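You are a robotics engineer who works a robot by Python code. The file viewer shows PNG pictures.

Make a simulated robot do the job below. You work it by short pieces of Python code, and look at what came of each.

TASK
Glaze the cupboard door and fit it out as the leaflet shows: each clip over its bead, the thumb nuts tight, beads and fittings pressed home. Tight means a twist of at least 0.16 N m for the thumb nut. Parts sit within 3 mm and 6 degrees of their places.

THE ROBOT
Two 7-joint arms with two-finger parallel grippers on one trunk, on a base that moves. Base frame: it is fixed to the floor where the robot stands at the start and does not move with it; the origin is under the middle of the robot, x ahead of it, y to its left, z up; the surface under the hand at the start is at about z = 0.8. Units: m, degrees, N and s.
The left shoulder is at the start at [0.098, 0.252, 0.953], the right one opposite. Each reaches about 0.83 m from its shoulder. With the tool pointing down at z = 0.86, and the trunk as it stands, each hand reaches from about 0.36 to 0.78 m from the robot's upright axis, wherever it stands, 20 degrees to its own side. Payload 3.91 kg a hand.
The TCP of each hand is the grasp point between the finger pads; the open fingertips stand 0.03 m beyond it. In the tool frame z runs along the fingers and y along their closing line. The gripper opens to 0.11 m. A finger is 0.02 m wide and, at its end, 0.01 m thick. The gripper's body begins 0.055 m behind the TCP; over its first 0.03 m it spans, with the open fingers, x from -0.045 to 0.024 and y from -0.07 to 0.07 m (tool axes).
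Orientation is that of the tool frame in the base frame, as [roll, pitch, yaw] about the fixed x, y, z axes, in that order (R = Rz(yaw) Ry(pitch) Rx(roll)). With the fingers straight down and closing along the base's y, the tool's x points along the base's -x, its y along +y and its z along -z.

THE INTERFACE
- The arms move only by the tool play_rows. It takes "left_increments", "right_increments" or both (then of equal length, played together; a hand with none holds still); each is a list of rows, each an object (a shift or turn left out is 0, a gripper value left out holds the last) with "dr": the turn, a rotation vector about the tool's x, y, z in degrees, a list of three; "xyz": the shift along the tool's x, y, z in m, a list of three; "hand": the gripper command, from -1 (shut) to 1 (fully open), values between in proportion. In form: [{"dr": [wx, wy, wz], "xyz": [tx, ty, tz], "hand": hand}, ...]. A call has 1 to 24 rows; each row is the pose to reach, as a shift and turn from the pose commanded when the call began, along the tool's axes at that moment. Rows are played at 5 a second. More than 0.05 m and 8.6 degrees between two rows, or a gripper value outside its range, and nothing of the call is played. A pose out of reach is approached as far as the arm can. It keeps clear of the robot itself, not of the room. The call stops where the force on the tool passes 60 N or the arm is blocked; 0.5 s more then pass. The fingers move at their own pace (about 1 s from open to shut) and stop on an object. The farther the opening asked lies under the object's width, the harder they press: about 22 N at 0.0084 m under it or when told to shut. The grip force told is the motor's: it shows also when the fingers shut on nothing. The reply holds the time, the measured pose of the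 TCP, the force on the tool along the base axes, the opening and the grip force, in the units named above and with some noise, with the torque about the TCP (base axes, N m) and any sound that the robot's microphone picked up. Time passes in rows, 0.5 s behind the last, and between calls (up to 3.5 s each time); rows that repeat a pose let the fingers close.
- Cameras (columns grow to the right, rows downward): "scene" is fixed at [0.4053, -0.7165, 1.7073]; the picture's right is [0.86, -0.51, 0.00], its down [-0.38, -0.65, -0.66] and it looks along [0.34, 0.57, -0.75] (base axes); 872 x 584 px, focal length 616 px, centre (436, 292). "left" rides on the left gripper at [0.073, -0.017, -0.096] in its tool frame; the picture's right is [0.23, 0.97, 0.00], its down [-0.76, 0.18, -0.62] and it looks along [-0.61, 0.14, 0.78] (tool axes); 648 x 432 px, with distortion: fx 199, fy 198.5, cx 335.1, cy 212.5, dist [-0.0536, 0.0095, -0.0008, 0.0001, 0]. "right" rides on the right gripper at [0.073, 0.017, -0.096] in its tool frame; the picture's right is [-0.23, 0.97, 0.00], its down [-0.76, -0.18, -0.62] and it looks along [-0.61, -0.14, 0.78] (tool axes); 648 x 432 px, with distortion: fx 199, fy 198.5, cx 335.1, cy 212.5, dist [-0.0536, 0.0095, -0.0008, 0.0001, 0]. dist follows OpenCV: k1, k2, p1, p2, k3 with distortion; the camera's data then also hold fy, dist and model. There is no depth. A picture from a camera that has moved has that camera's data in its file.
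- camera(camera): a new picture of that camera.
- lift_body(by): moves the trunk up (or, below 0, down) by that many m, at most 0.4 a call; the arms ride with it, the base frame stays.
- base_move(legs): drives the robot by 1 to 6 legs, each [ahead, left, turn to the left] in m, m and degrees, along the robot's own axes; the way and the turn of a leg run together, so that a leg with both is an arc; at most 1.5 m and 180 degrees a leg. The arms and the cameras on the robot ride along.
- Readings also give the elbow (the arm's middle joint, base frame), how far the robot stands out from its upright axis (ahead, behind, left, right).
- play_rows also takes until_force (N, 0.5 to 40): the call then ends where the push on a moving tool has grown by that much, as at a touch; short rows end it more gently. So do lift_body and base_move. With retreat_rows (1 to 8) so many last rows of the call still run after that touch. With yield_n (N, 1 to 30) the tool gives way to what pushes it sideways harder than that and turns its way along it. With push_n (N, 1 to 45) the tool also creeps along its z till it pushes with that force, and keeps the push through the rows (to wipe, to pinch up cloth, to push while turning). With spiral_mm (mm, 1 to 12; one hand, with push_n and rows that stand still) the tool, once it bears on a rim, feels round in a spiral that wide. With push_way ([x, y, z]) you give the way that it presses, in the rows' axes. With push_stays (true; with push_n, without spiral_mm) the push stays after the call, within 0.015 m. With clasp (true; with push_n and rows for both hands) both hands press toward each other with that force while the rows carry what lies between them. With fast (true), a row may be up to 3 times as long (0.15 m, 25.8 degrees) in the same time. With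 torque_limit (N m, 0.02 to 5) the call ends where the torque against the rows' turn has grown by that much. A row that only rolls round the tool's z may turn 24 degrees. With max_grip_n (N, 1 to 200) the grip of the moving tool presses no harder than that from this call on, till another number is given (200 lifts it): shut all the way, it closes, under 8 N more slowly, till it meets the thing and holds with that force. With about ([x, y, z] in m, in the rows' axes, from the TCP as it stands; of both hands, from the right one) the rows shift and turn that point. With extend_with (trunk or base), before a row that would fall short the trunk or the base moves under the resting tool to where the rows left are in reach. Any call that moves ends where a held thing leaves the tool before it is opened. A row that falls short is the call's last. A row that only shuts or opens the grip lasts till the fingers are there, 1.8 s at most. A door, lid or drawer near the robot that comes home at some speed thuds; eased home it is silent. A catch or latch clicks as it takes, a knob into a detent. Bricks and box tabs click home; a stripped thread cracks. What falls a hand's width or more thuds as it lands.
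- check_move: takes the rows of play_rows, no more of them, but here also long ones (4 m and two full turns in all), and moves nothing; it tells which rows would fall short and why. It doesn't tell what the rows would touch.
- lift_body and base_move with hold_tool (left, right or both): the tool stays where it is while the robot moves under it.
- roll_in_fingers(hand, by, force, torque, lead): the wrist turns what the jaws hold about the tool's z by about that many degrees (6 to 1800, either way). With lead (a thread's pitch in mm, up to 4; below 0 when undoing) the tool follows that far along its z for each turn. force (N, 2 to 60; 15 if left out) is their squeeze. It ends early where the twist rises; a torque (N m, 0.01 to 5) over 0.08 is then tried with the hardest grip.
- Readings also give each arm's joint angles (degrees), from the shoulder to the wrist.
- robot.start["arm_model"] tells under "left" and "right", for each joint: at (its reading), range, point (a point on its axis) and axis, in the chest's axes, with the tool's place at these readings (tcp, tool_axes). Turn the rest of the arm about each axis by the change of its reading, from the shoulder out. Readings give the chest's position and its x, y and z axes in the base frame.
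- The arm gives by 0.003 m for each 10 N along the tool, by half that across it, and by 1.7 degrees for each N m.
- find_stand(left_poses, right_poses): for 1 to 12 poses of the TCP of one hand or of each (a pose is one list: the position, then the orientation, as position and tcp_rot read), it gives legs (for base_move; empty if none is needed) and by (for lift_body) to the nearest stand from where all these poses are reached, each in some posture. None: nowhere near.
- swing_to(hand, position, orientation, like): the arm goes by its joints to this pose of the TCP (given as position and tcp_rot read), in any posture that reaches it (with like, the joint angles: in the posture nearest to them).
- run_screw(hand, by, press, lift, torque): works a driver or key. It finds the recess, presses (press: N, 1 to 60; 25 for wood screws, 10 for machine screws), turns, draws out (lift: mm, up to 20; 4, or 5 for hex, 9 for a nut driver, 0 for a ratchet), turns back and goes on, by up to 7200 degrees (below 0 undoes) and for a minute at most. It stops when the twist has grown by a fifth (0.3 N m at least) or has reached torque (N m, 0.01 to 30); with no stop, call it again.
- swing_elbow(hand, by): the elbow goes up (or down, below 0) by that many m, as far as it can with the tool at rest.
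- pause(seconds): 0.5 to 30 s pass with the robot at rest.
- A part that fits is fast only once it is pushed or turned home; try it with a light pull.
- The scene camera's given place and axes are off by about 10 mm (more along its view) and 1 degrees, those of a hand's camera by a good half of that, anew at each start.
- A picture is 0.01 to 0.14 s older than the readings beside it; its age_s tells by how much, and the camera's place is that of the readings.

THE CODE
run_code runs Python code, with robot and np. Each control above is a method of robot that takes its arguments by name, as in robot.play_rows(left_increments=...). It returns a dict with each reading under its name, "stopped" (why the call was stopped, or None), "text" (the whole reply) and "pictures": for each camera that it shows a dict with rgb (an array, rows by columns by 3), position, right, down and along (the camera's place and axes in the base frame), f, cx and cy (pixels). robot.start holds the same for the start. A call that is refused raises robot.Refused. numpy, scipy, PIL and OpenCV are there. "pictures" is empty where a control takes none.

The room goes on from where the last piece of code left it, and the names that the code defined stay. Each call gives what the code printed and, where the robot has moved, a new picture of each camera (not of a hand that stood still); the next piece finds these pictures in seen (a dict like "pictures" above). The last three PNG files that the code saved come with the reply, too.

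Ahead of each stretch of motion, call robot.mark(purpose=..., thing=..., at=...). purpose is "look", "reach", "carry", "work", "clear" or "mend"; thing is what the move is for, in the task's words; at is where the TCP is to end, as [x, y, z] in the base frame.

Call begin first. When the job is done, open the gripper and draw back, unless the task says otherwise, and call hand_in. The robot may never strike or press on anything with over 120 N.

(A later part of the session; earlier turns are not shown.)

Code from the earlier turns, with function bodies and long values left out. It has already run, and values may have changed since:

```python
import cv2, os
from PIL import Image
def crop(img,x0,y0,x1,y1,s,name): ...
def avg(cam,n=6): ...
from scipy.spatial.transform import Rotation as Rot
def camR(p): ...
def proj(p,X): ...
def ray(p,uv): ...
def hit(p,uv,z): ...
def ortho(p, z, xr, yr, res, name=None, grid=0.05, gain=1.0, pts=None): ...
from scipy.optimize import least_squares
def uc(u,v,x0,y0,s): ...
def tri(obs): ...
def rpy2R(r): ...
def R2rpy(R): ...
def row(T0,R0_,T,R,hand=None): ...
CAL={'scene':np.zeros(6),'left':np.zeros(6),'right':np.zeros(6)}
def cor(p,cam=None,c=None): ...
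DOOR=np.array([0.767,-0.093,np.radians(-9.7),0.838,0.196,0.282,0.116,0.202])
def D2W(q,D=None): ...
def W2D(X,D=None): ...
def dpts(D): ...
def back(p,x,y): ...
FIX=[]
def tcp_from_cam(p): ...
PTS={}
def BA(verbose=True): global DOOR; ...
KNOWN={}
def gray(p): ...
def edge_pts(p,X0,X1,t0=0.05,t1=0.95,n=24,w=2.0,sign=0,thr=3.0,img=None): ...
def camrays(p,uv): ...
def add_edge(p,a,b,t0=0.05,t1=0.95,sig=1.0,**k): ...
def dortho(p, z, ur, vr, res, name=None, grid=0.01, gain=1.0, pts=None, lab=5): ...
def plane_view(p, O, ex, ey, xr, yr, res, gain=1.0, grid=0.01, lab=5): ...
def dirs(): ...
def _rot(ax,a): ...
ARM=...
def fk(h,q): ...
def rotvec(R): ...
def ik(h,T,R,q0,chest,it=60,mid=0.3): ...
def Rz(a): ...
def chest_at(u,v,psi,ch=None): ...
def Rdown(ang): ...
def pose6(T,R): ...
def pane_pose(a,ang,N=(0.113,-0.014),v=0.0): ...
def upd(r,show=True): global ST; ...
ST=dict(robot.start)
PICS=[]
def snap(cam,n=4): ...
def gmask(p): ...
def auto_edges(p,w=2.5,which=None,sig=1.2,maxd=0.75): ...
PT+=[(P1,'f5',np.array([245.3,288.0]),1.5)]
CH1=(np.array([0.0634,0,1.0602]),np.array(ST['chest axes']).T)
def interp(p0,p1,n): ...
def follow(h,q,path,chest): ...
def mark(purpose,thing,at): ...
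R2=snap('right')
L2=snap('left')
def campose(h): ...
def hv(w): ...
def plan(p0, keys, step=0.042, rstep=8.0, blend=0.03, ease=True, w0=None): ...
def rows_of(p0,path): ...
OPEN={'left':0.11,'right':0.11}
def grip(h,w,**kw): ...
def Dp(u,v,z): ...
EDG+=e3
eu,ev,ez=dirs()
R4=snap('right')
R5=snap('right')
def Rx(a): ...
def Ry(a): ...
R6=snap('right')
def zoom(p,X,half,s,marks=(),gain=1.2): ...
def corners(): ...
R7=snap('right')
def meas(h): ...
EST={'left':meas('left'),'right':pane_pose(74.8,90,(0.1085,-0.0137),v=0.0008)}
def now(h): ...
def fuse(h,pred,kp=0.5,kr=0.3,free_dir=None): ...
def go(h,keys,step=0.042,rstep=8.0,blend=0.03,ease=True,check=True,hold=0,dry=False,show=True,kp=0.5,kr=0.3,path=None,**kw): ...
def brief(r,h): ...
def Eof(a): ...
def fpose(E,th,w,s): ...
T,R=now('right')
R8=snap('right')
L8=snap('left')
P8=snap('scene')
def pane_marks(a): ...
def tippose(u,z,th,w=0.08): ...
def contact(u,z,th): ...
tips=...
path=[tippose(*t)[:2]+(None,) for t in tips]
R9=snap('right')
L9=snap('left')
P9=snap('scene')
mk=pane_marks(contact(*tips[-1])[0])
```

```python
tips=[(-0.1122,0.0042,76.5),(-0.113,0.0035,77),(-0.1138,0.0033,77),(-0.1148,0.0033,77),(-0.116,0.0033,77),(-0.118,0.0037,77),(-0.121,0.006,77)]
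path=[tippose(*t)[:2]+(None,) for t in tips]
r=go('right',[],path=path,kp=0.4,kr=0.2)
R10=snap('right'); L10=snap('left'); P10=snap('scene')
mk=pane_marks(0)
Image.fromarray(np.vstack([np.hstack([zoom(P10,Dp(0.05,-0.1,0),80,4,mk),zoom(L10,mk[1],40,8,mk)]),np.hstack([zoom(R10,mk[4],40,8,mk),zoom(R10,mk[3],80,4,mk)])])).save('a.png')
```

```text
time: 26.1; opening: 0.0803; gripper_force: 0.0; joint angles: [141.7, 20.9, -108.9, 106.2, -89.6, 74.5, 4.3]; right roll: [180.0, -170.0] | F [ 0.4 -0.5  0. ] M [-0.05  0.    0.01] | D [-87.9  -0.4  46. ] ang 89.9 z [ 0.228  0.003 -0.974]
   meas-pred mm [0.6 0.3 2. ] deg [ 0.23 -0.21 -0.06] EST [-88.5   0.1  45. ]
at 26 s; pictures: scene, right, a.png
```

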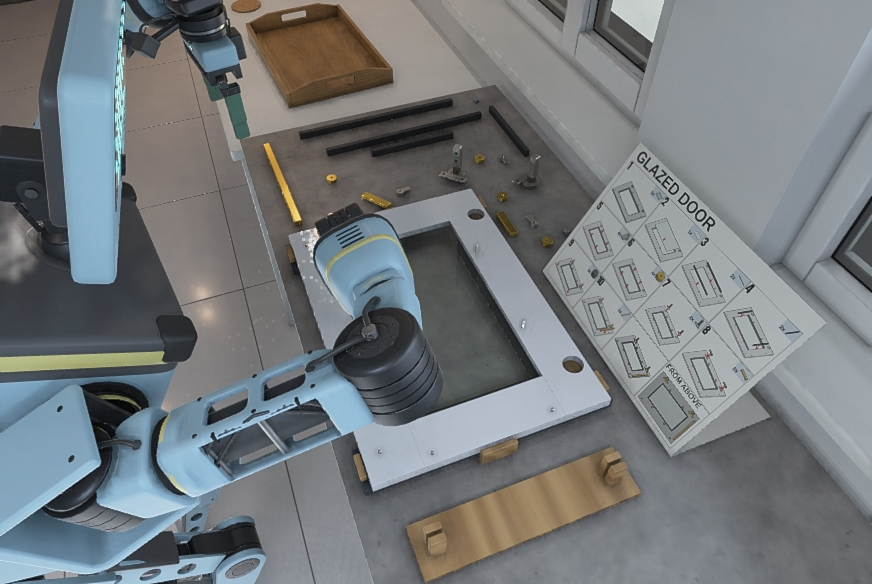

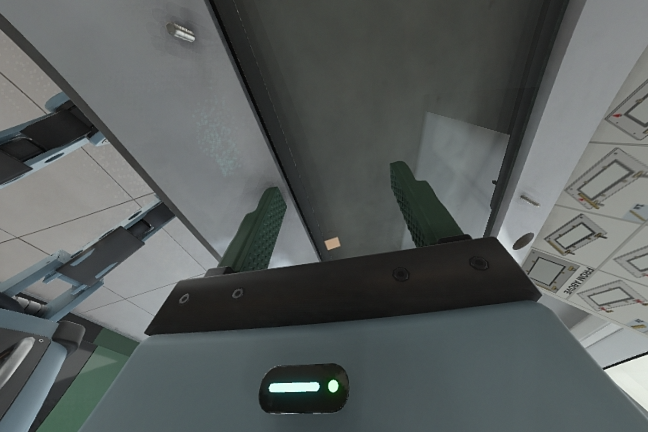

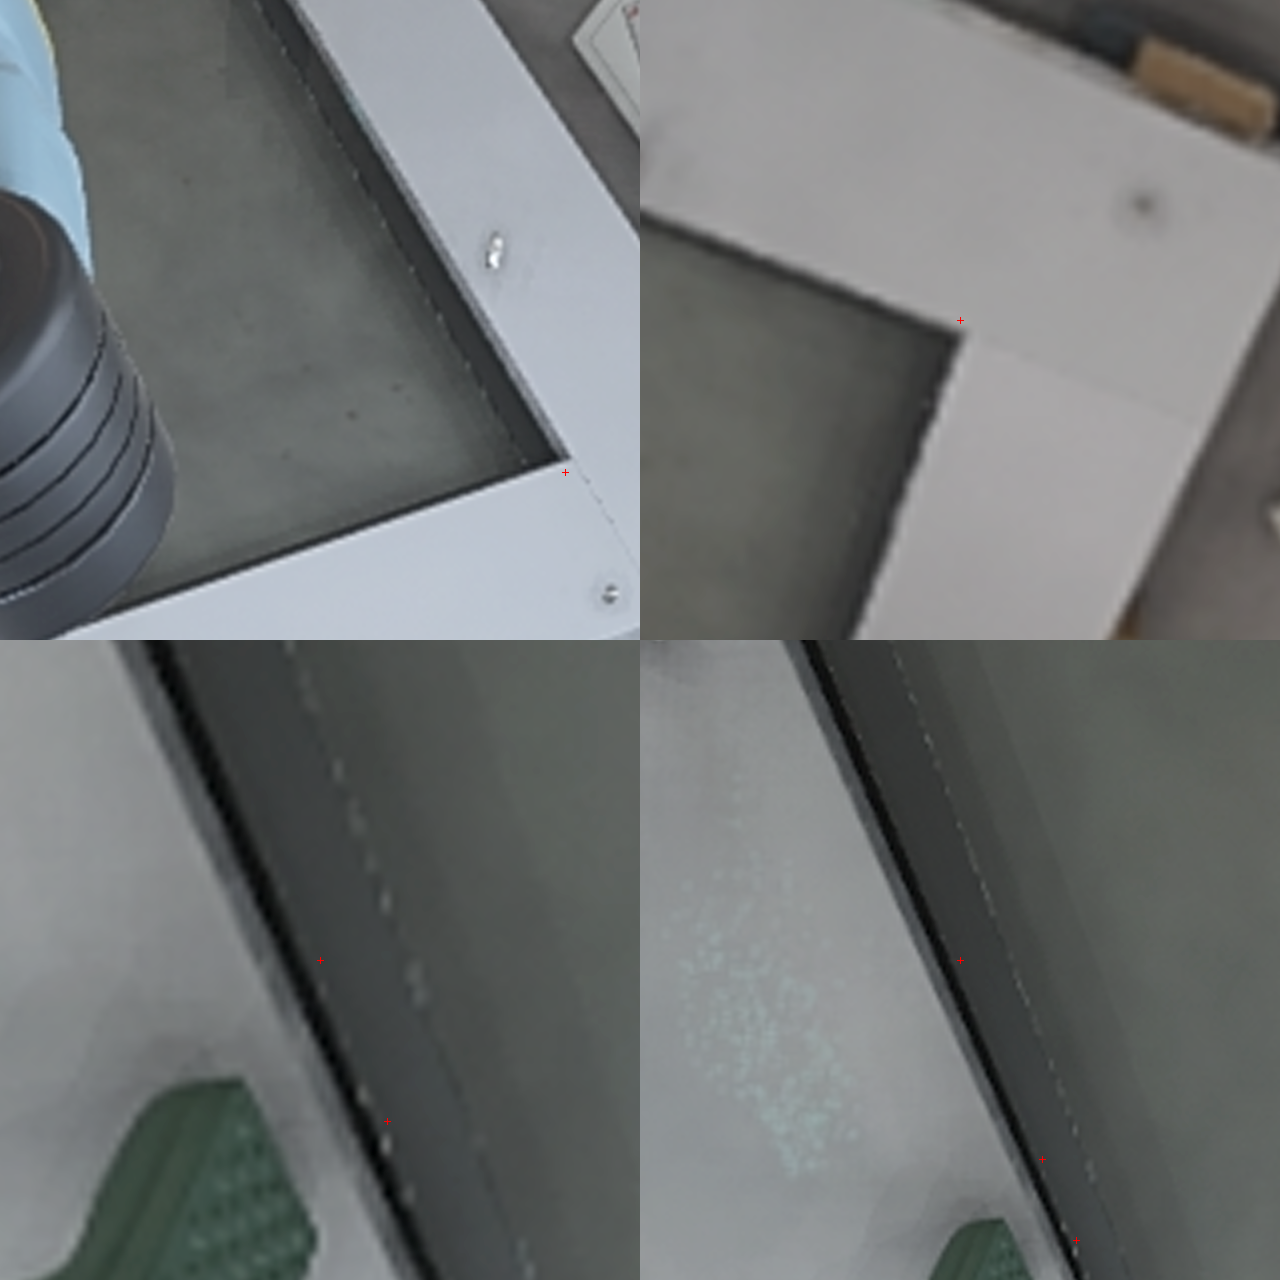

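```python
ql=np.radians(ST['left_joint angles']); chR=(np.array([0.0634,0,1.0602]),CH1[1])
rng=np.random.default_rng(0)
import time; t0=time.time()
print('     '+' '.join('%5.2f'%y for y in np.arange(0.9,-0.31,-0.1)))
for x in np.arange(0.7,-0.31,-0.1):
    line=''
    for y in np.arange(0.9,-0.31,-0.1):
        d=np.hypot(x-0.08,y-0.252)
        if d>0.645 or d<0.17: line+='     .'; continue
        T=np.array([x,y,0.87]); ok=None
        az=np.degrees(np.arctan2(y-0.252,x-0.08))
        t,Rr,_,_=fk('left',ql); p=(chR[0]+chR[1]@t,chR[1]@Rr)
        mid=(np.array([0.08+0.45*np.cos(np.radians(az*0.6)),0.252+0.45*np.sin(np.radians(az*0.6)),0.95]),Rz(180+az*0.6)@np.diag([1,-1,-1.]))
        Q,E,W=follow('left',ql,interp(p,mid,4)+interp(mid,(T,Rz(180+az)@np.diag([1,-1,-1.])),4),chR)
        line+=' %5s'%('%d'%np.degrees(Q[-1][6]) if E[-1]<0.001 else 'x')
    print('%4.1f'%x+line)
print(time.time()-t0)
ims=[dortho(p,-0.028,(-0.22,0.42),(0.05,0.7),0.0008,None,gain=1.3) for p in (R2,L2)]
Image.fromarray(np.hstack(ims)).save('a.png')
dortho(P8,-0.038,(-0.25,0.45),(0.05,0.72),0.0005,'b.png',gain=1.3)
```

```text
0.90  0.80  0.70  0.60  0.50  0.40  0.30  0.20  0.10  0.00 -0.10 -0.20 -0.30
 0.7     .     .     .     .     .    13    20    20    12     .     .     .     .
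 0.6     .     .     .    19    33    39    42    42    39    32    18     .     .
 0.5     .     .    23    38    48    54    57    56    53    47    38     x     .
 0.4     .    15    38    50    59    65    69    69    65    58    49    37     x
 0.3     .    29    46    58    68    76     x     x    75    67    57    45     x
 0.2     .    34    50    62    74     x     .     .     x    74    62     x     x
 0.1     .    36    51    64     x     .     .     .     .     x     x     x     x
 0.0     .    35    46     x     x     .     .     .     x     x     x     x     x
-0.1     .    30    24     x     x     x     x     x     x     x     x     x     x
-0.2     .    21     x     x     x     x     x     x     x     x     x     x     x
-0.3     .     .     x     x     x     x     x     x     x     x     x     x     .
6.758611679077148
at 26 s; pictures: a.png, b.png
```

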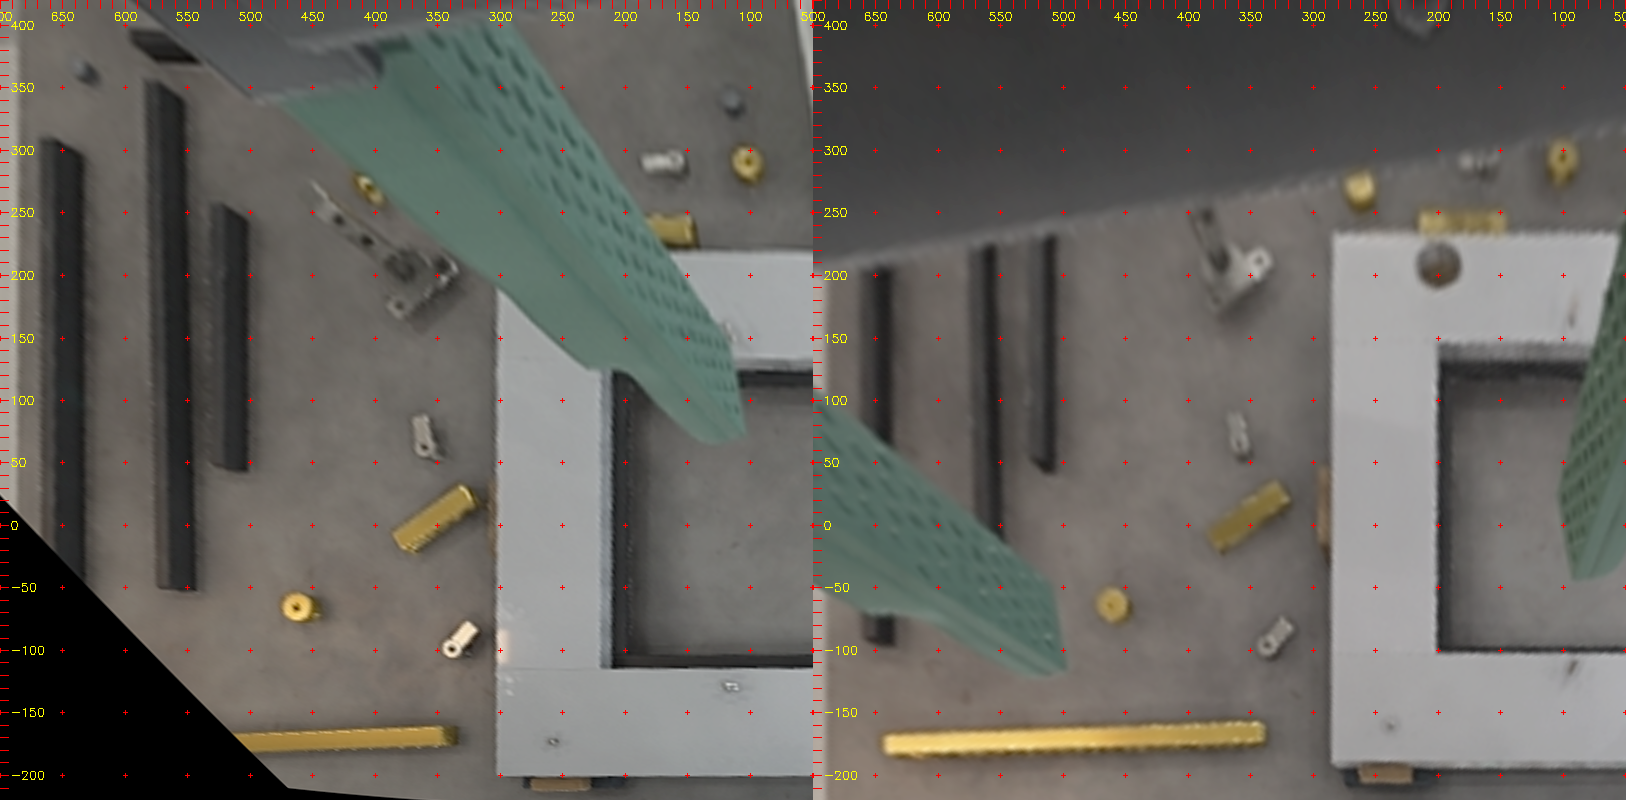

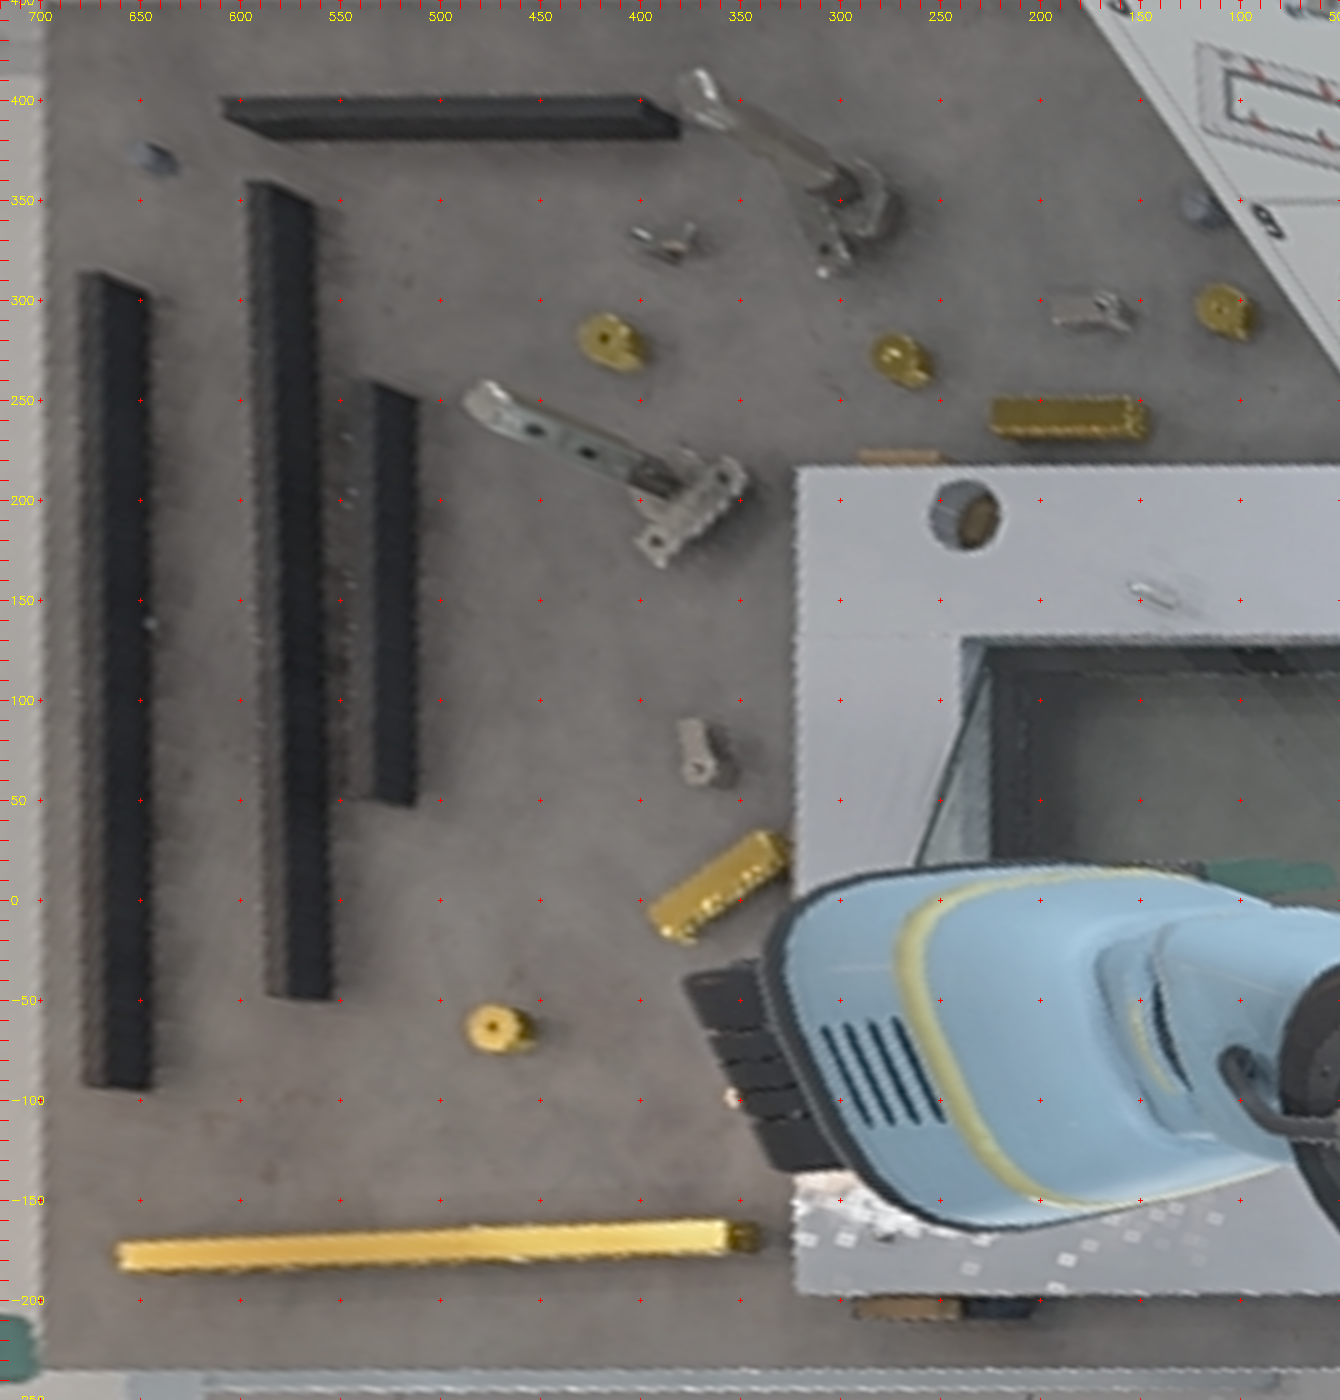

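```python
def base_D():
    x,y,hd=ST['robot x, y, heading']; b=W2D([x,y,0]); return b[0],b[1],hd-np.degrees(DOOR[2])
print(base_D())
def stand_of(legs):
    x,y,hd=ST['robot x, y, heading']; P=np.array([x,y,0.])
    for a,l,t in legs:
        P=P+Rz(hd)@np.array([a,l,0]); hd+=t
    return W2D(P)[:2].round(3),round(hd-np.degrees(DOOR[2]),1)
t0=time.time()
for u in (0.33,0.345,0.36):
  for v in (0.0,0.1,0.2,0.3,0.4,0.5,0.6):
    r=robot.find_stand(left_poses=[pose6(D2W([u,v,0.0]),Rdown(180))])
    print(u,v,r['legs'],r['by'],stand_of(r['legs']) if r['legs'] else None)
print(time.time()-t0)
Image.fromarray(cv2.resize(R8['rgb'][100:432,0:200],None,fx=4,fy=4,interpolation=cv2.INTER_CUBIC)).save('a.png')
```

```text
(np.float64(-0.6001671608780857), np.float64(-0.028281175260196606), np.float64(9.875655605316746))
0.33 0.0 [[0.075, 0.0, 0.0], [0.0, 0.0, -60.0]] -0.1 (array([-0.526, -0.015]), np.float64(-50.1))
0.33 0.1 [[0.075, 0.0, 0.0], [0.0, 0.0, -60.0]] -0.1 (array([-0.526, -0.015]), np.float64(-50.1))
0.33 0.2 None None None
0.33 0.3 None None None
0.33 0.4 [[0.15, 0.375, 0.0], [0.0, 0.0, -60.0]] -0.1 (array([-0.517,  0.367]), np.float64(-50.1))
0.33 0.5 [[0.15, 0.375, 0.0], [0.0, 0.0, -60.0]] -0.1 (array([-0.517,  0.367]), np.float64(-50.1))
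0.33 0.6 None None None
0.345 0.0 [[0.075, 0.0, 0.0], [0.0, 0.0, -90.0]] 0.0 (array([-0.526, -0.015]), np.float64(-80.1))
0.345 0.1 None None None
0.345 0.2 None None None
0.345 0.3 None None None
0.345 0.4 None None None
0.345 0.5 None None None
0.345 0.6 None None None
0.36 0.0 None None None
0.36 0.1 None None None
0.36 0.2 None None None
0.36 0.3 None None None
0.36 0.4 None None None
0.36 0.5 None None None
0.36 0.6 None None None
7.946117639541626
at 26 s; pictures: scene, a.png
```

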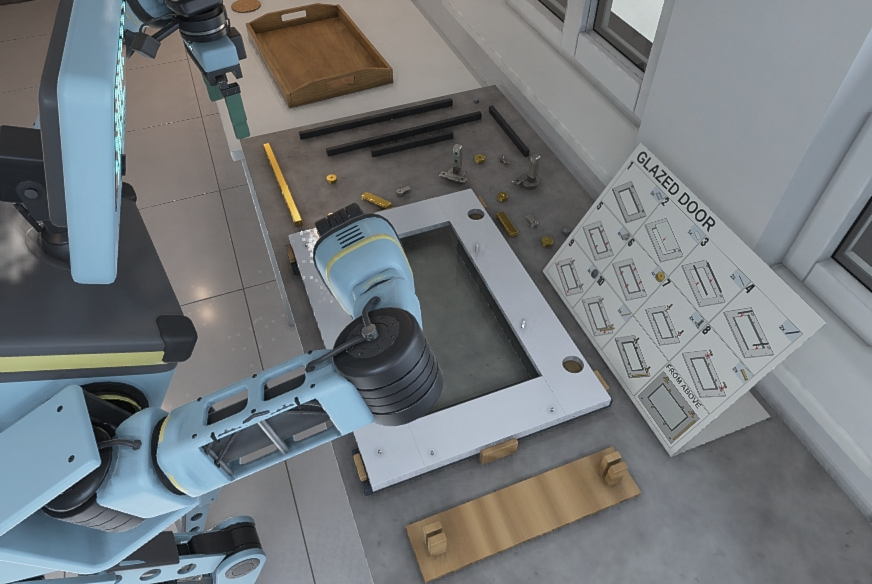

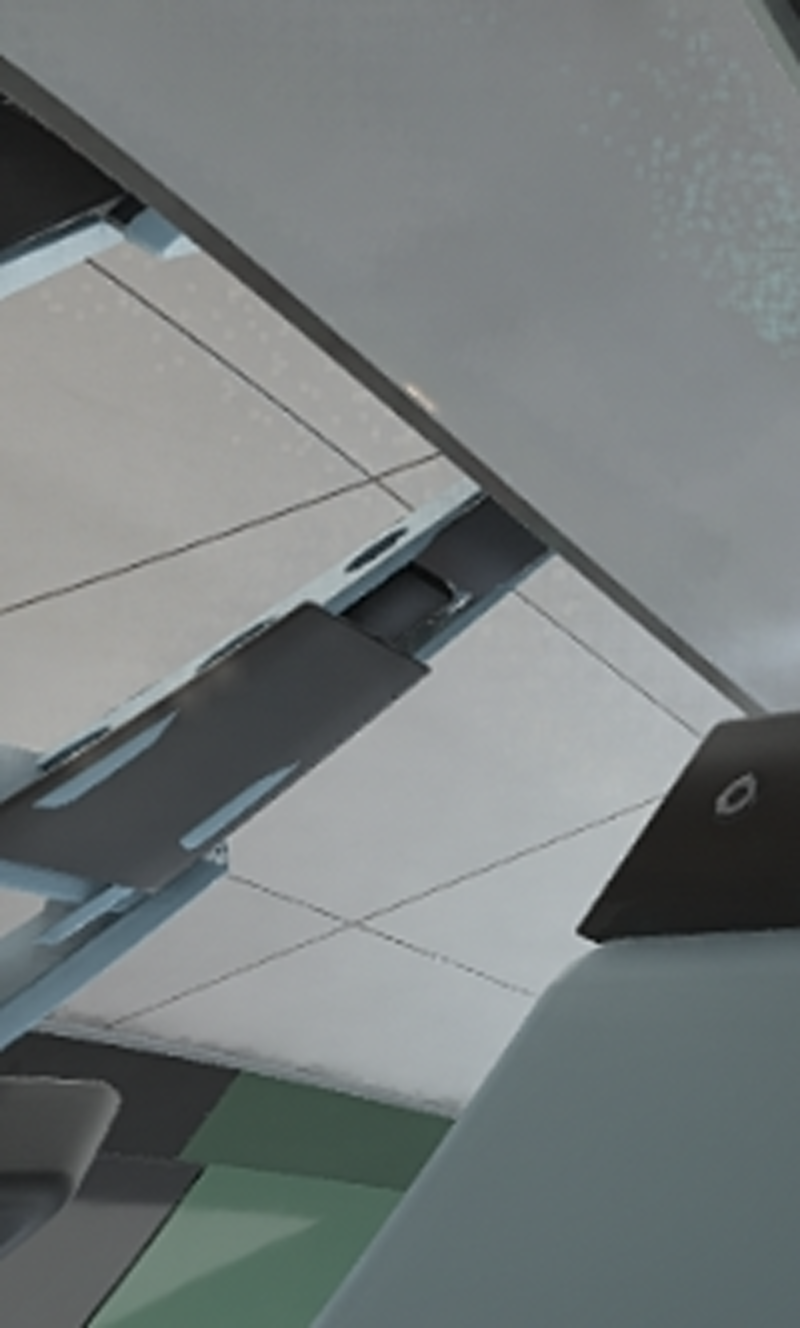

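```python
mark('clear','pane',Dp(-0.19,-0.28,0.22))
keys=[(Dp(-0.092,-0.01,0.10),_rot(ev,-np.radians(8))@Rdown(92)),(Dp(-0.19,-0.28,0.22),Rdown(135))]
r=go('right',keys)
P11=snap('scene')
def arc_leg(u,v,psi):
    bu,bv,bp=base_D(); th=np.radians(psi-bp); d=(Rz(-bp)@np.array([u-bu,v-bv,0]))[:2]
    if abs(th)<1e-3: return [float(d[0]),float(d[1]),0.0]
    V=np.array([[np.sin(th),-(1-np.cos(th))],[1-np.cos(th),np.sin(th)]])/th; a=np.linalg.solve(V,d)
    return [float(a[0]),float(a[1]),float(np.degrees(th))]
print(arc_leg(-0.523,0.281,-55))
dortho(P11,-0.01,(-0.15,0.15),(-0.24,0.24),0.0004,'a.png',gain=1.5)
```

```text
time: 28.5; opening: 0.0803; gripper_force: 0.0; joint angles: [155.7, 70.8, -87.5, 125.6, -60.3, 109.7, -64.3]; right roll: [240.0, -110.0] | F [0.  0.4 1. ] M [0.02 0.01 0.  ] | D [-191.1 -280.5  219.6] ang 134.8 z [-0.002  0.005 -1.   ]
   meas-pred mm [-1.4 -0.8 -0.7] deg [ 0.3   0.12 -0.21] EST [-190.7 -280.4  219.6]
[-0.050036132918647384, 0.33270863533938794, -64.87565560531675]
at 29 s; pictures: scene, right, a.png
```

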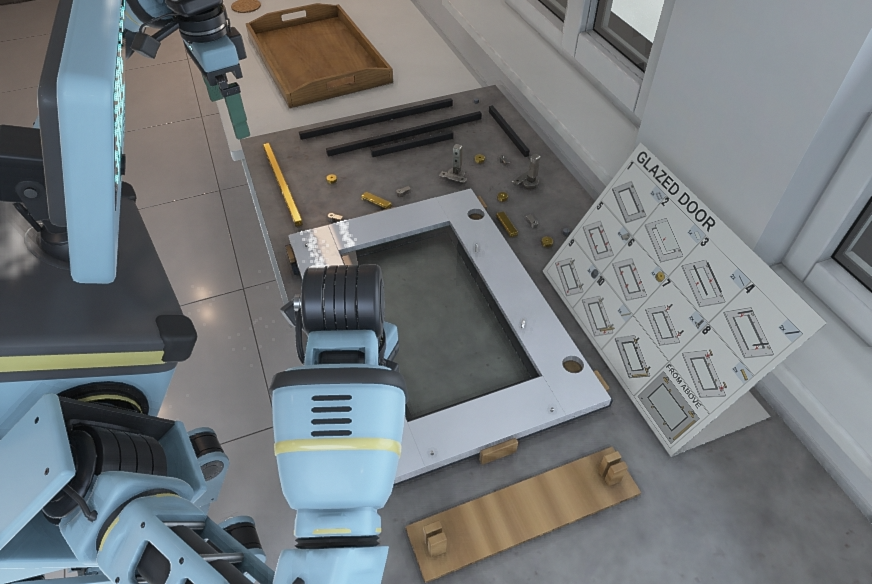

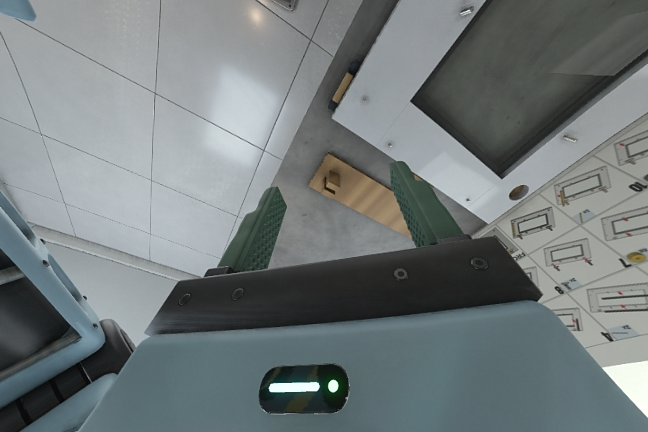

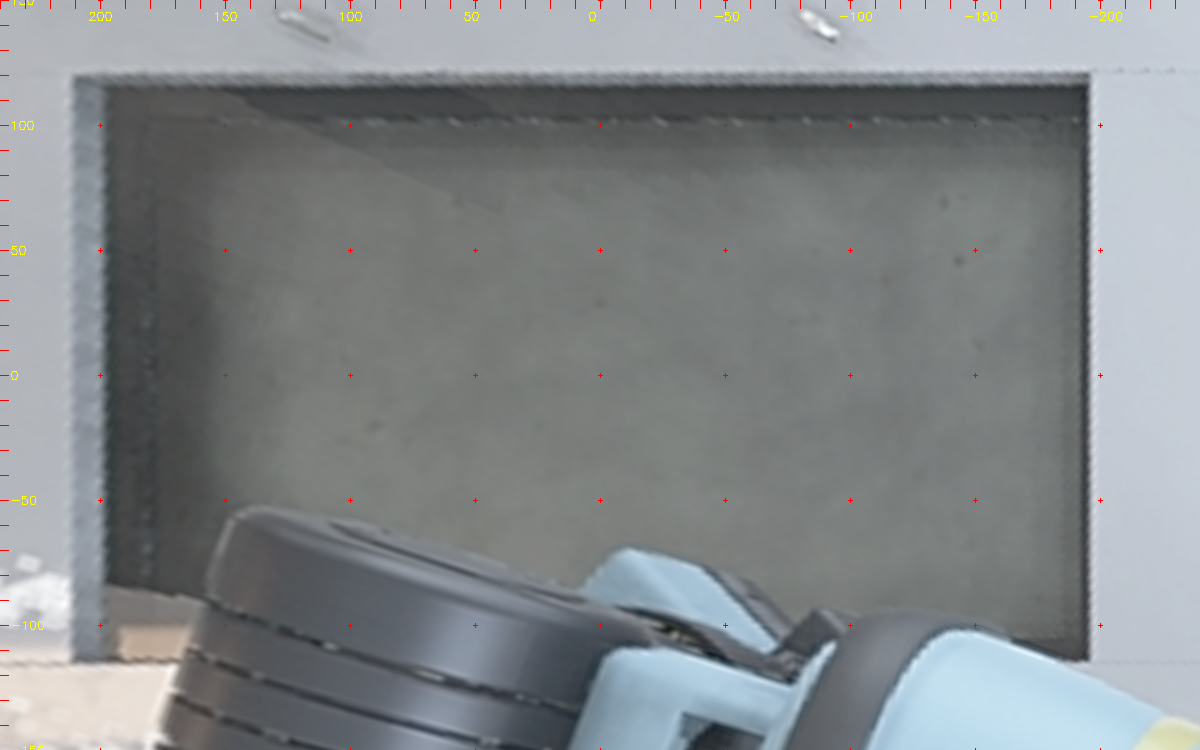

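```python
def drive(u,v,psi,**kw):
    r=upd(robot.base_move(legs=[arc_leg(u,v,psi)],**kw),False)
    for h in EST: EST[h]=meas(h)
    print([l for l in r['text'].split('\n') if not l.startswith(('left_','right_'))],np.round(base_D(),3),'L',(W2D(EST['left'][0])*1000).round(1),ST['left_contact_force'])
    return r
def chest_now(): return np.array(ST['chest position']),np.array(ST['chest axes']).T
def shoulder(h='left'):
    c=chest_now(); return W2D(c[0]+c[1]@ARM[h]['pt'][1]).round(3)
mark('reach','long bead',Dp(0.148,0.558,0.003))
r=drive(-0.523,0.281,-55); print(shoulder())
L12=snap('left'); P12=snap('scene'); e12=auto_edges(L12)
```

```text
['time: 32.2', 'trunk travel left (down, up): [-0.313, 0.201]', 'robot x, y, heading: [0.3035, 0.2674, -65.1]', 'stands out: [0.438, 0.314, 0.505, 0.623]', 'chest position: [0.3289, 0.2122, 1.0627]', 'chest axes: [[0.3523, -0.7623, -0.5429], [0.9077, 0.4196, -0.0001], [0.2279, -0.4928, 0.8398]]'] [ -0.522   0.279 -54.924] L [-149.1   62.1  347.6] [0.1, -0.2, -0.1]
[-0.271  0.36   0.215]
left BC 33 off -0.2 
left CD 23 off -0.28 
left DA 20 off -0.28 
left iAiB 36 off 0.24
at 32 s; pictures: scene, right, left
```

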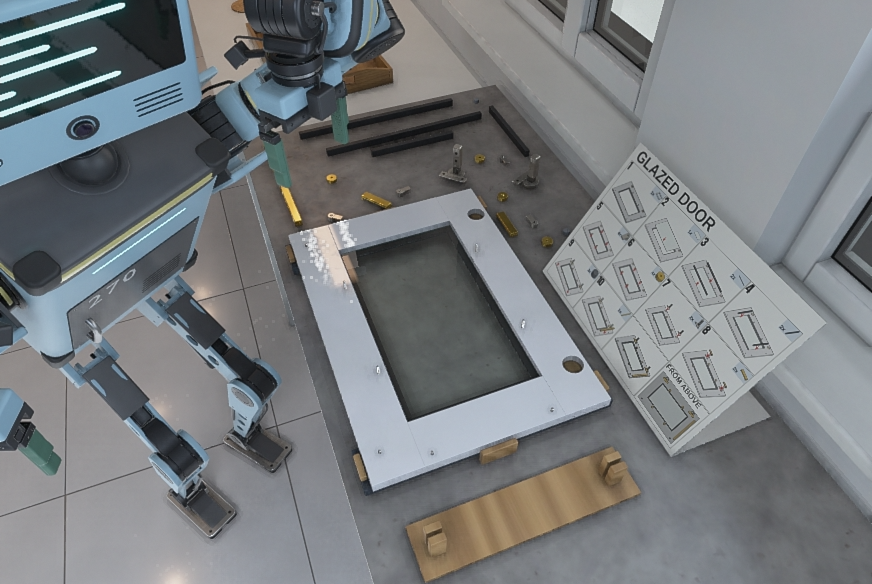

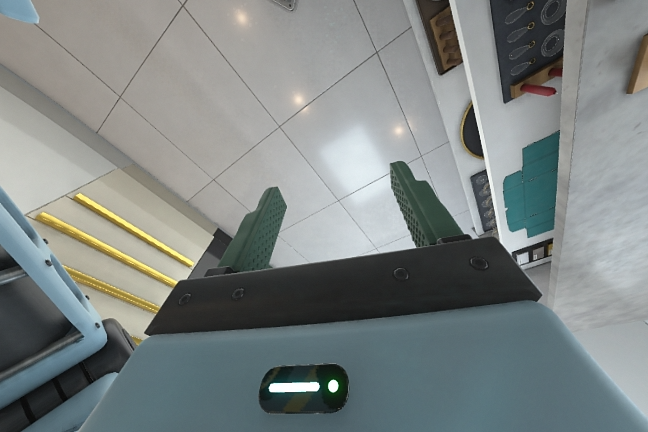

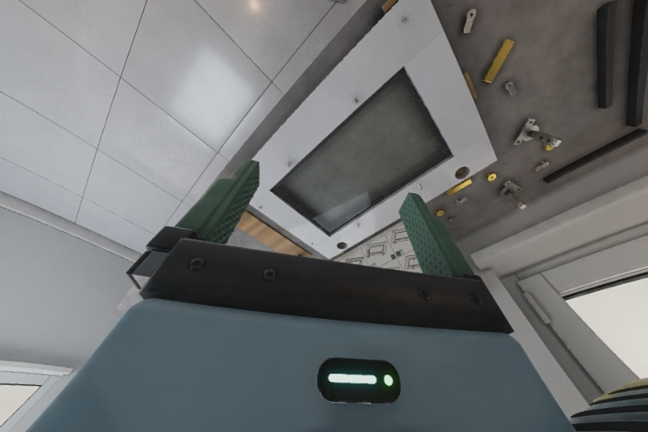

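```python
RCT={h:Rot.from_matrix(np.array([[-0.2277*s,0.9737,0.0],[-0.7609,-0.1778*s,-0.6240],[-0.6076,-0.1421*s,0.7814]])).as_matrix() for h,s in (('right',1),('left',-1))}
PCT={'right':np.array([0.0725,0.0175,-0.096]),'left':np.array([0.0725,-0.0175,-0.096])}
def set_pose(p,T,R):
    h=p['cam']; p['position']=T+R@PCT[h]; p['right'],p['down'],p['along']=RCT[h]@R.T; p['tcp']=(T,R)
def snap(cam,n=4):
    p=avg(cam,n); p['cam']=cam; p['time']=ST['time']
    if cam!='scene': p['raw']=tcp_from_cam(p); set_pose(p,*EST[cam])
    PICS.append(p); return p
def cor(p,cam=None,c=None,dp=None):
    cam=cam or p['cam']; c=CAL[cam] if c is None else c
    dp=p.get('dp') if dp is None else dp
    if dp is not None: c=c+dp
    if 'Rc' not in p or p.get('_k') is not p['right']: p['Rc']=Rot.from_matrix(camR(p)).as_matrix(); p['_k']=p['right']
    Rc=p['Rc']; q={k:p[k] for k in ('f','cx','cy','fy','dist') if k in p}
    q['position']=np.array(p['position'])+Rc.T@c[:3]
    a=np.linalg.norm(c[3:]); Rn=(_rot(c[3:]/a,a).T if a>0 else np.eye(3))@Rc
    q['right'],q['down'],q['along']=Rn
    return q
def BA(verbose=False):
    global DOOR,eu,ev,ez
    dn=set(dpts(DOOR)); names=sorted({k for p,k,uv,s in PT if k not in dn})
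    names=[k for k in names if sum(1 for q in PT if q[1]==k)>1]
    X0=[PTS[k] if k in PTS else tri([(cor(p),uv) for p,kk,uv,s in PT if kk==k])[0] for k in names]
    pics={id(o[0]):o[0] for o in PT+EDG if o[0]['cam']!='scene'}; ids=list(pics); n0=26+3*len(names)
    x0=np.concatenate([CAL['scene'],CAL['left'],CAL['right'],DOOR,np.ravel(X0)]+[pics[i].get('dp',np.zeros(6)) for i in ids])
    def f(x,det=False):
        cal={'scene':x[:6],'left':x[6:12],'right':x[12:18]}; D=x[18:26]; P=dict(zip(names,x[26:n0].reshape(-1,3))); P.update(dpts(D))
        dps=dict(zip(ids,x[n0:].reshape(-1,6))); cache={}
        def C(p):
            if id(p) not in cache: cache[id(p)]=cor(p,c=cal[p['cam']],dp=dps.get(id(p)))
            return cache[id(p)]
        r=[];info=[]
        for p,k,uv,s in PT:
            if k in P: e=proj(C(p),P[k])-uv; r.append(e/s); info.append((p['cam'][0],k,e.round(1)))
        for p,X,uv,s in FIX: e=proj(cor(p,c=cal[p['cam']],dp=np.zeros(6)),X)-uv; r.append(e/s); info.append((p['cam'][0],'fix',e.round(1)))
        for p,(a,b),rays,s in EDG:
            q=C(p); n=np.cross(P[a]-q['position'],P[b]-q['position']); n/=np.linalg.norm(n)
            e=(rays@camR(q))@n*p['f']; r.append(e/s); info.append((p['cam'][0],a+'-'+b,float(e.mean().round(2))))
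        for k in names:
            if k[0]=='f': r.append([P[k][2]/0.001])
        for k,(D_,w) in KNOWN.items(): r.append([(D[k]-D_)/w])
        r+= [x[:3]/[0.008,0.008,0.015],x[3:6]/0.012,x[6:9]/0.004,x[9:12]/0.008,x[12:15]/0.004,x[15:18]/0.008]
        for i in ids: r.append(dps[i]/([0.0005]*3+[0.002]*3))
        if det: return info
        return np.concatenate(r)
    s=least_squares(f,x0,loss='soft_l1',x_scale=0.001,max_nfev=25)
    x=s.x; CAL['scene'],CAL['left'],CAL['right']=x[:6],x[6:12],x[12:18]; DOOR=x[18:26]
    PTS.update(dict(zip(names,x[26:n0].reshape(-1,3))))
    for i,d in zip(ids,x[n0:].reshape(-1,6)): pics[i]['dp']=d
    sd=np.sqrt(np.diag(np.linalg.inv(s.jac.T@s.jac))); eu,ev,ez=dirs()
    for k,i in zip(CAL,(0,6,12)): print(k,(CAL[k][:3]*1000).round(1),np.degrees(CAL[k][3:]).round(2),'sd',(sd[i:i+3]*1000).round(1),np.degrees(sd[i+3:i+6]).round(2))
    print('door',DOOR.round(4),np.degrees(DOOR[2]).round(2),'sd',sd[18:26].round(4))
    if verbose: print({k:(W2D(PTS[k])*1000).round(1) for k in names}); print(f(x,True))
EDG+=e12
for p in (R4,R5,R6,R7): EDG+=[e for e in auto_edges(p) if e[1] not in (('iA','iB'),('iC','iD'))]
t0=time.time(); BA(); print(time.time()-t0)
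mark('reach','long bead',Dp(0.148,0.558,0.003))
keys=[(Dp(-0.01,0.25,0.29),Rdown(150)),(Dp(0.045,0.51,0.21),Rdown(180))]
r=go('left',keys)
L13=snap('left')
Image.fromarray(cv2.resize(L13['rgb'][0:300,100:600],None,fx=3,fy=3,interpolation=cv2.INTER_CUBIC)).save('a.png')
```

```text
right CD 24 off -0.09 
right iCiD 23 off -0.39 wall
right iDiA 31 off -0.03 
right CD 31 off -0.62 
right iDiA 33 off 0.58 
right AB 22 off -0.55 
right CD 24 off 0.44 
right iAiB 18 off -1.16 wall
right AB 19 off 0.22 
right CD 24 off -0.38 
right iAiB 24 off -0.18 wall
scene [ 3.1  7.5 25. ] [-0.17  0.19  0.72] sd [2.7 2.3 1.7] [0.11 0.15 0.12]
left [ 1.3 -2.8 -3.4] [-0.04 -0.09  0.18] sd [0.6 0.7 1. ] [0.13 0.12 0.12]
right [ 0.7 -1.2  0.7] [ 0.1  -0.19 -0.33] sd [0.6 0.6 0.9] [0.1  0.14 0.11]
door [ 0.7673 -0.0995 -0.1765  0.8373  0.1978  0.2796  0.1164  0.2012] -10.11 sd [0.0007 0.0008 0.0023 0.0011 0.0004 0.0005 0.0003 0.0004]
4.919426918029785
14 rows: left hand would fall short: row 4, 5, 6, 7, 8, 9, 10, 11, 12, 13, 14 (row 4: joint 1, 6 at its end (1 is at the shoulder); short by 0.025 m and 3.0 degrees; another posture of the arm reaches the last pose; with extend_with the robot looks for a place from which the rows are in reach)
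Traceback (most recent call last):
  File "code32", line 60, in <module>
    r=go('left',keys)
  File "code24", line 23, in go
    raise RuntimeError('out of reach')
RuntimeError: out of reach
at 32 s; pictures: scene
```

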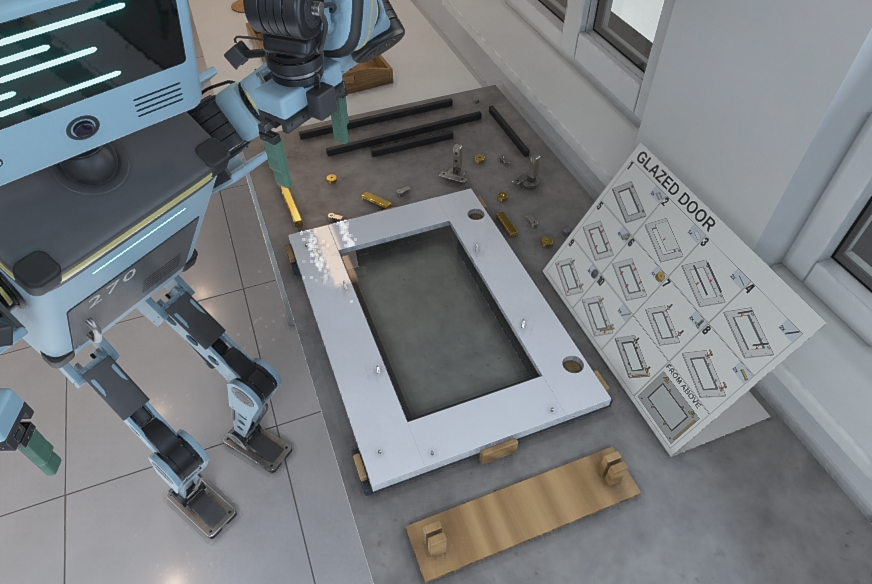

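```python
def sim(h,keys,show=True):
    path=plan(now(h),keys); q=np.radians(ST[h+'_joint angles']); Q,E,W=follow(h,q,[p[:2] for p in path],chest_now())
    if show: print('ik err',(E*1000).round(0),'end',np.degrees(Q[-1]).round(0),'elbow',W2D(W[-1][3]).round(2))
    return Q,E,W
for keys in ([(Dp(0.04,0.12,0.22),Rdown(140)),(Dp(0.10,0.33,0.17),Rdown(165)),(Dp(0.07,0.52,0.17),Rdown(180))],
             [(Dp(0.04,0.12,0.22),Rdown(140)),(Dp(0.09,0.33,0.14),Rdown(165)),(Dp(0.07,0.52,0.14),Rdown(180))],
             [(Dp(0.04,0.15,0.22),Rdown(140)),(Dp(0.10,0.36,0.19),_rot(ev,-0.1)@Rdown(165)),(Dp(0.10,0.53,0.18),_rot(ev,-0.1)@Rdown(180))]):
    sim('left',keys); go('left',keys,dry=True)
```

```text
ik err [0. 0. 0. 0. 0. 0. 0. 0. 0. 0. 0. 0. 0. 0. 0. 0. 0.] end [100. 139. -61. 113. 111. -96.  35.] elbow [-0.2   0.67  0.32]
17 rows: left hand would fall short: row 10, 11, 12, 13, 14, 15, 16, 17 (row 10: joint 1, 6 at its end (1 is at the shoulder); short by 0.017 m and 2.0 degrees; another posture of the arm reaches the last pose; with extend_with the robot looks for a place from which the rows are in reach)
ik err [0. 0. 0. 0. 0. 0. 0. 0. 0. 0. 0. 0. 0. 0. 0. 0. 0.] end [103. 139. -66. 115. 108. -93.  35.] elbow [-0.2   0.67  0.31]
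17 rows: every row is in reach
ik err [0. 0. 0. 0. 0. 0. 0. 0. 9. 0. 0. 0. 0. 0. 0. 0. 0.] end [101. 138. -60. 109. 107. -94.  32.] elbow [-0.19  0.67  0.31]
17 rows: left hand would fall short: row 9, 10, 11, 12, 13, 14, 15, 16, 17 (row 9: joint 1, 6 at its end (1 is at the shoulder); short by 0.01 m and 1.0 degrees; another posture of the arm reaches the last pose; with extend_with the robot looks for a place from which the rows are in reach)
at 32 s; pictures: scene
```

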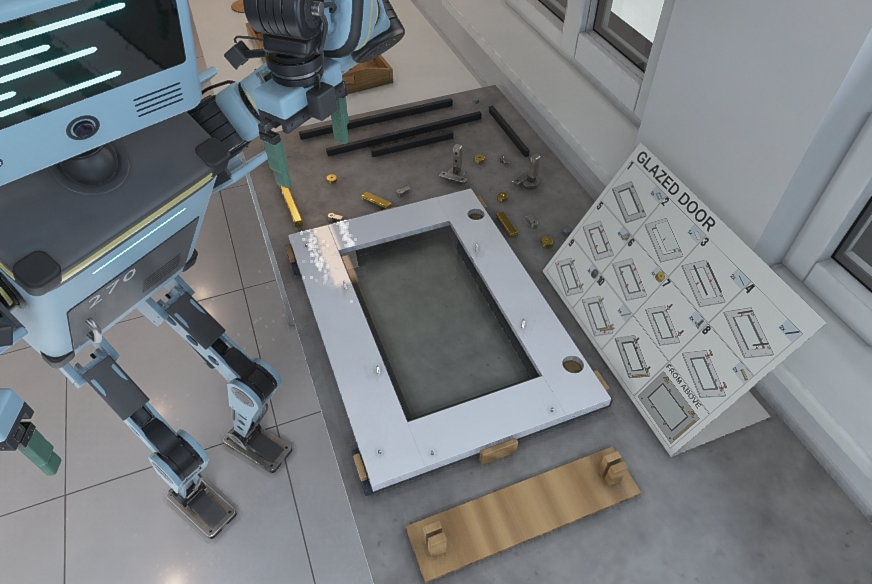

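```python
keys=[(Dp(0.04,0.12,0.22),Rdown(140)),(Dp(0.09,0.33,0.14),Rdown(165)),(Dp(0.06,0.53,0.135),Rdown(180))]
r=go('left',keys)
L13=snap('left')
def big(p,name,x0=0,y0=0,x1=648,y1=300,s=2.4,gain=1.3):
    im=cv2.resize(p['rgb'][y0:y1,x0:x1],None,fx=s,fy=s,interpolation=cv2.INTER_CUBIC); im=np.clip(255*(im/255.)**(1/gain),0,255).astype(np.uint8)
    if name: Image.fromarray(im).save(name)
    return im
big(L13,'a.png',gain=1.5)
dortho(L13,-0.022,(-0.12,0.40),(0.25,0.70),0.0004,'b.png',gain=1.6)
```

```text
time: 36.0; opening: 0.1101; gripper_force: 0.0; joint angles: [114.1, 138.1, -67.8, 116.4, 103.6, -101.5, 35.8]; left roll: [210.0, -140.0] | F [ 0.5 -0.   0.1] M [-0.01  0.01  0.02] | D [ 59.3 530.4 135.3] ang 179.7 z [-0.004 -0.003 -1.   ]
   meas-pred mm [-0.1  0.2  0.3] deg [-0.22  0.25 -0.26] EST [ 60.  530.1 135.2]
at 36 s; pictures: scene, left, a.png, b.png
```

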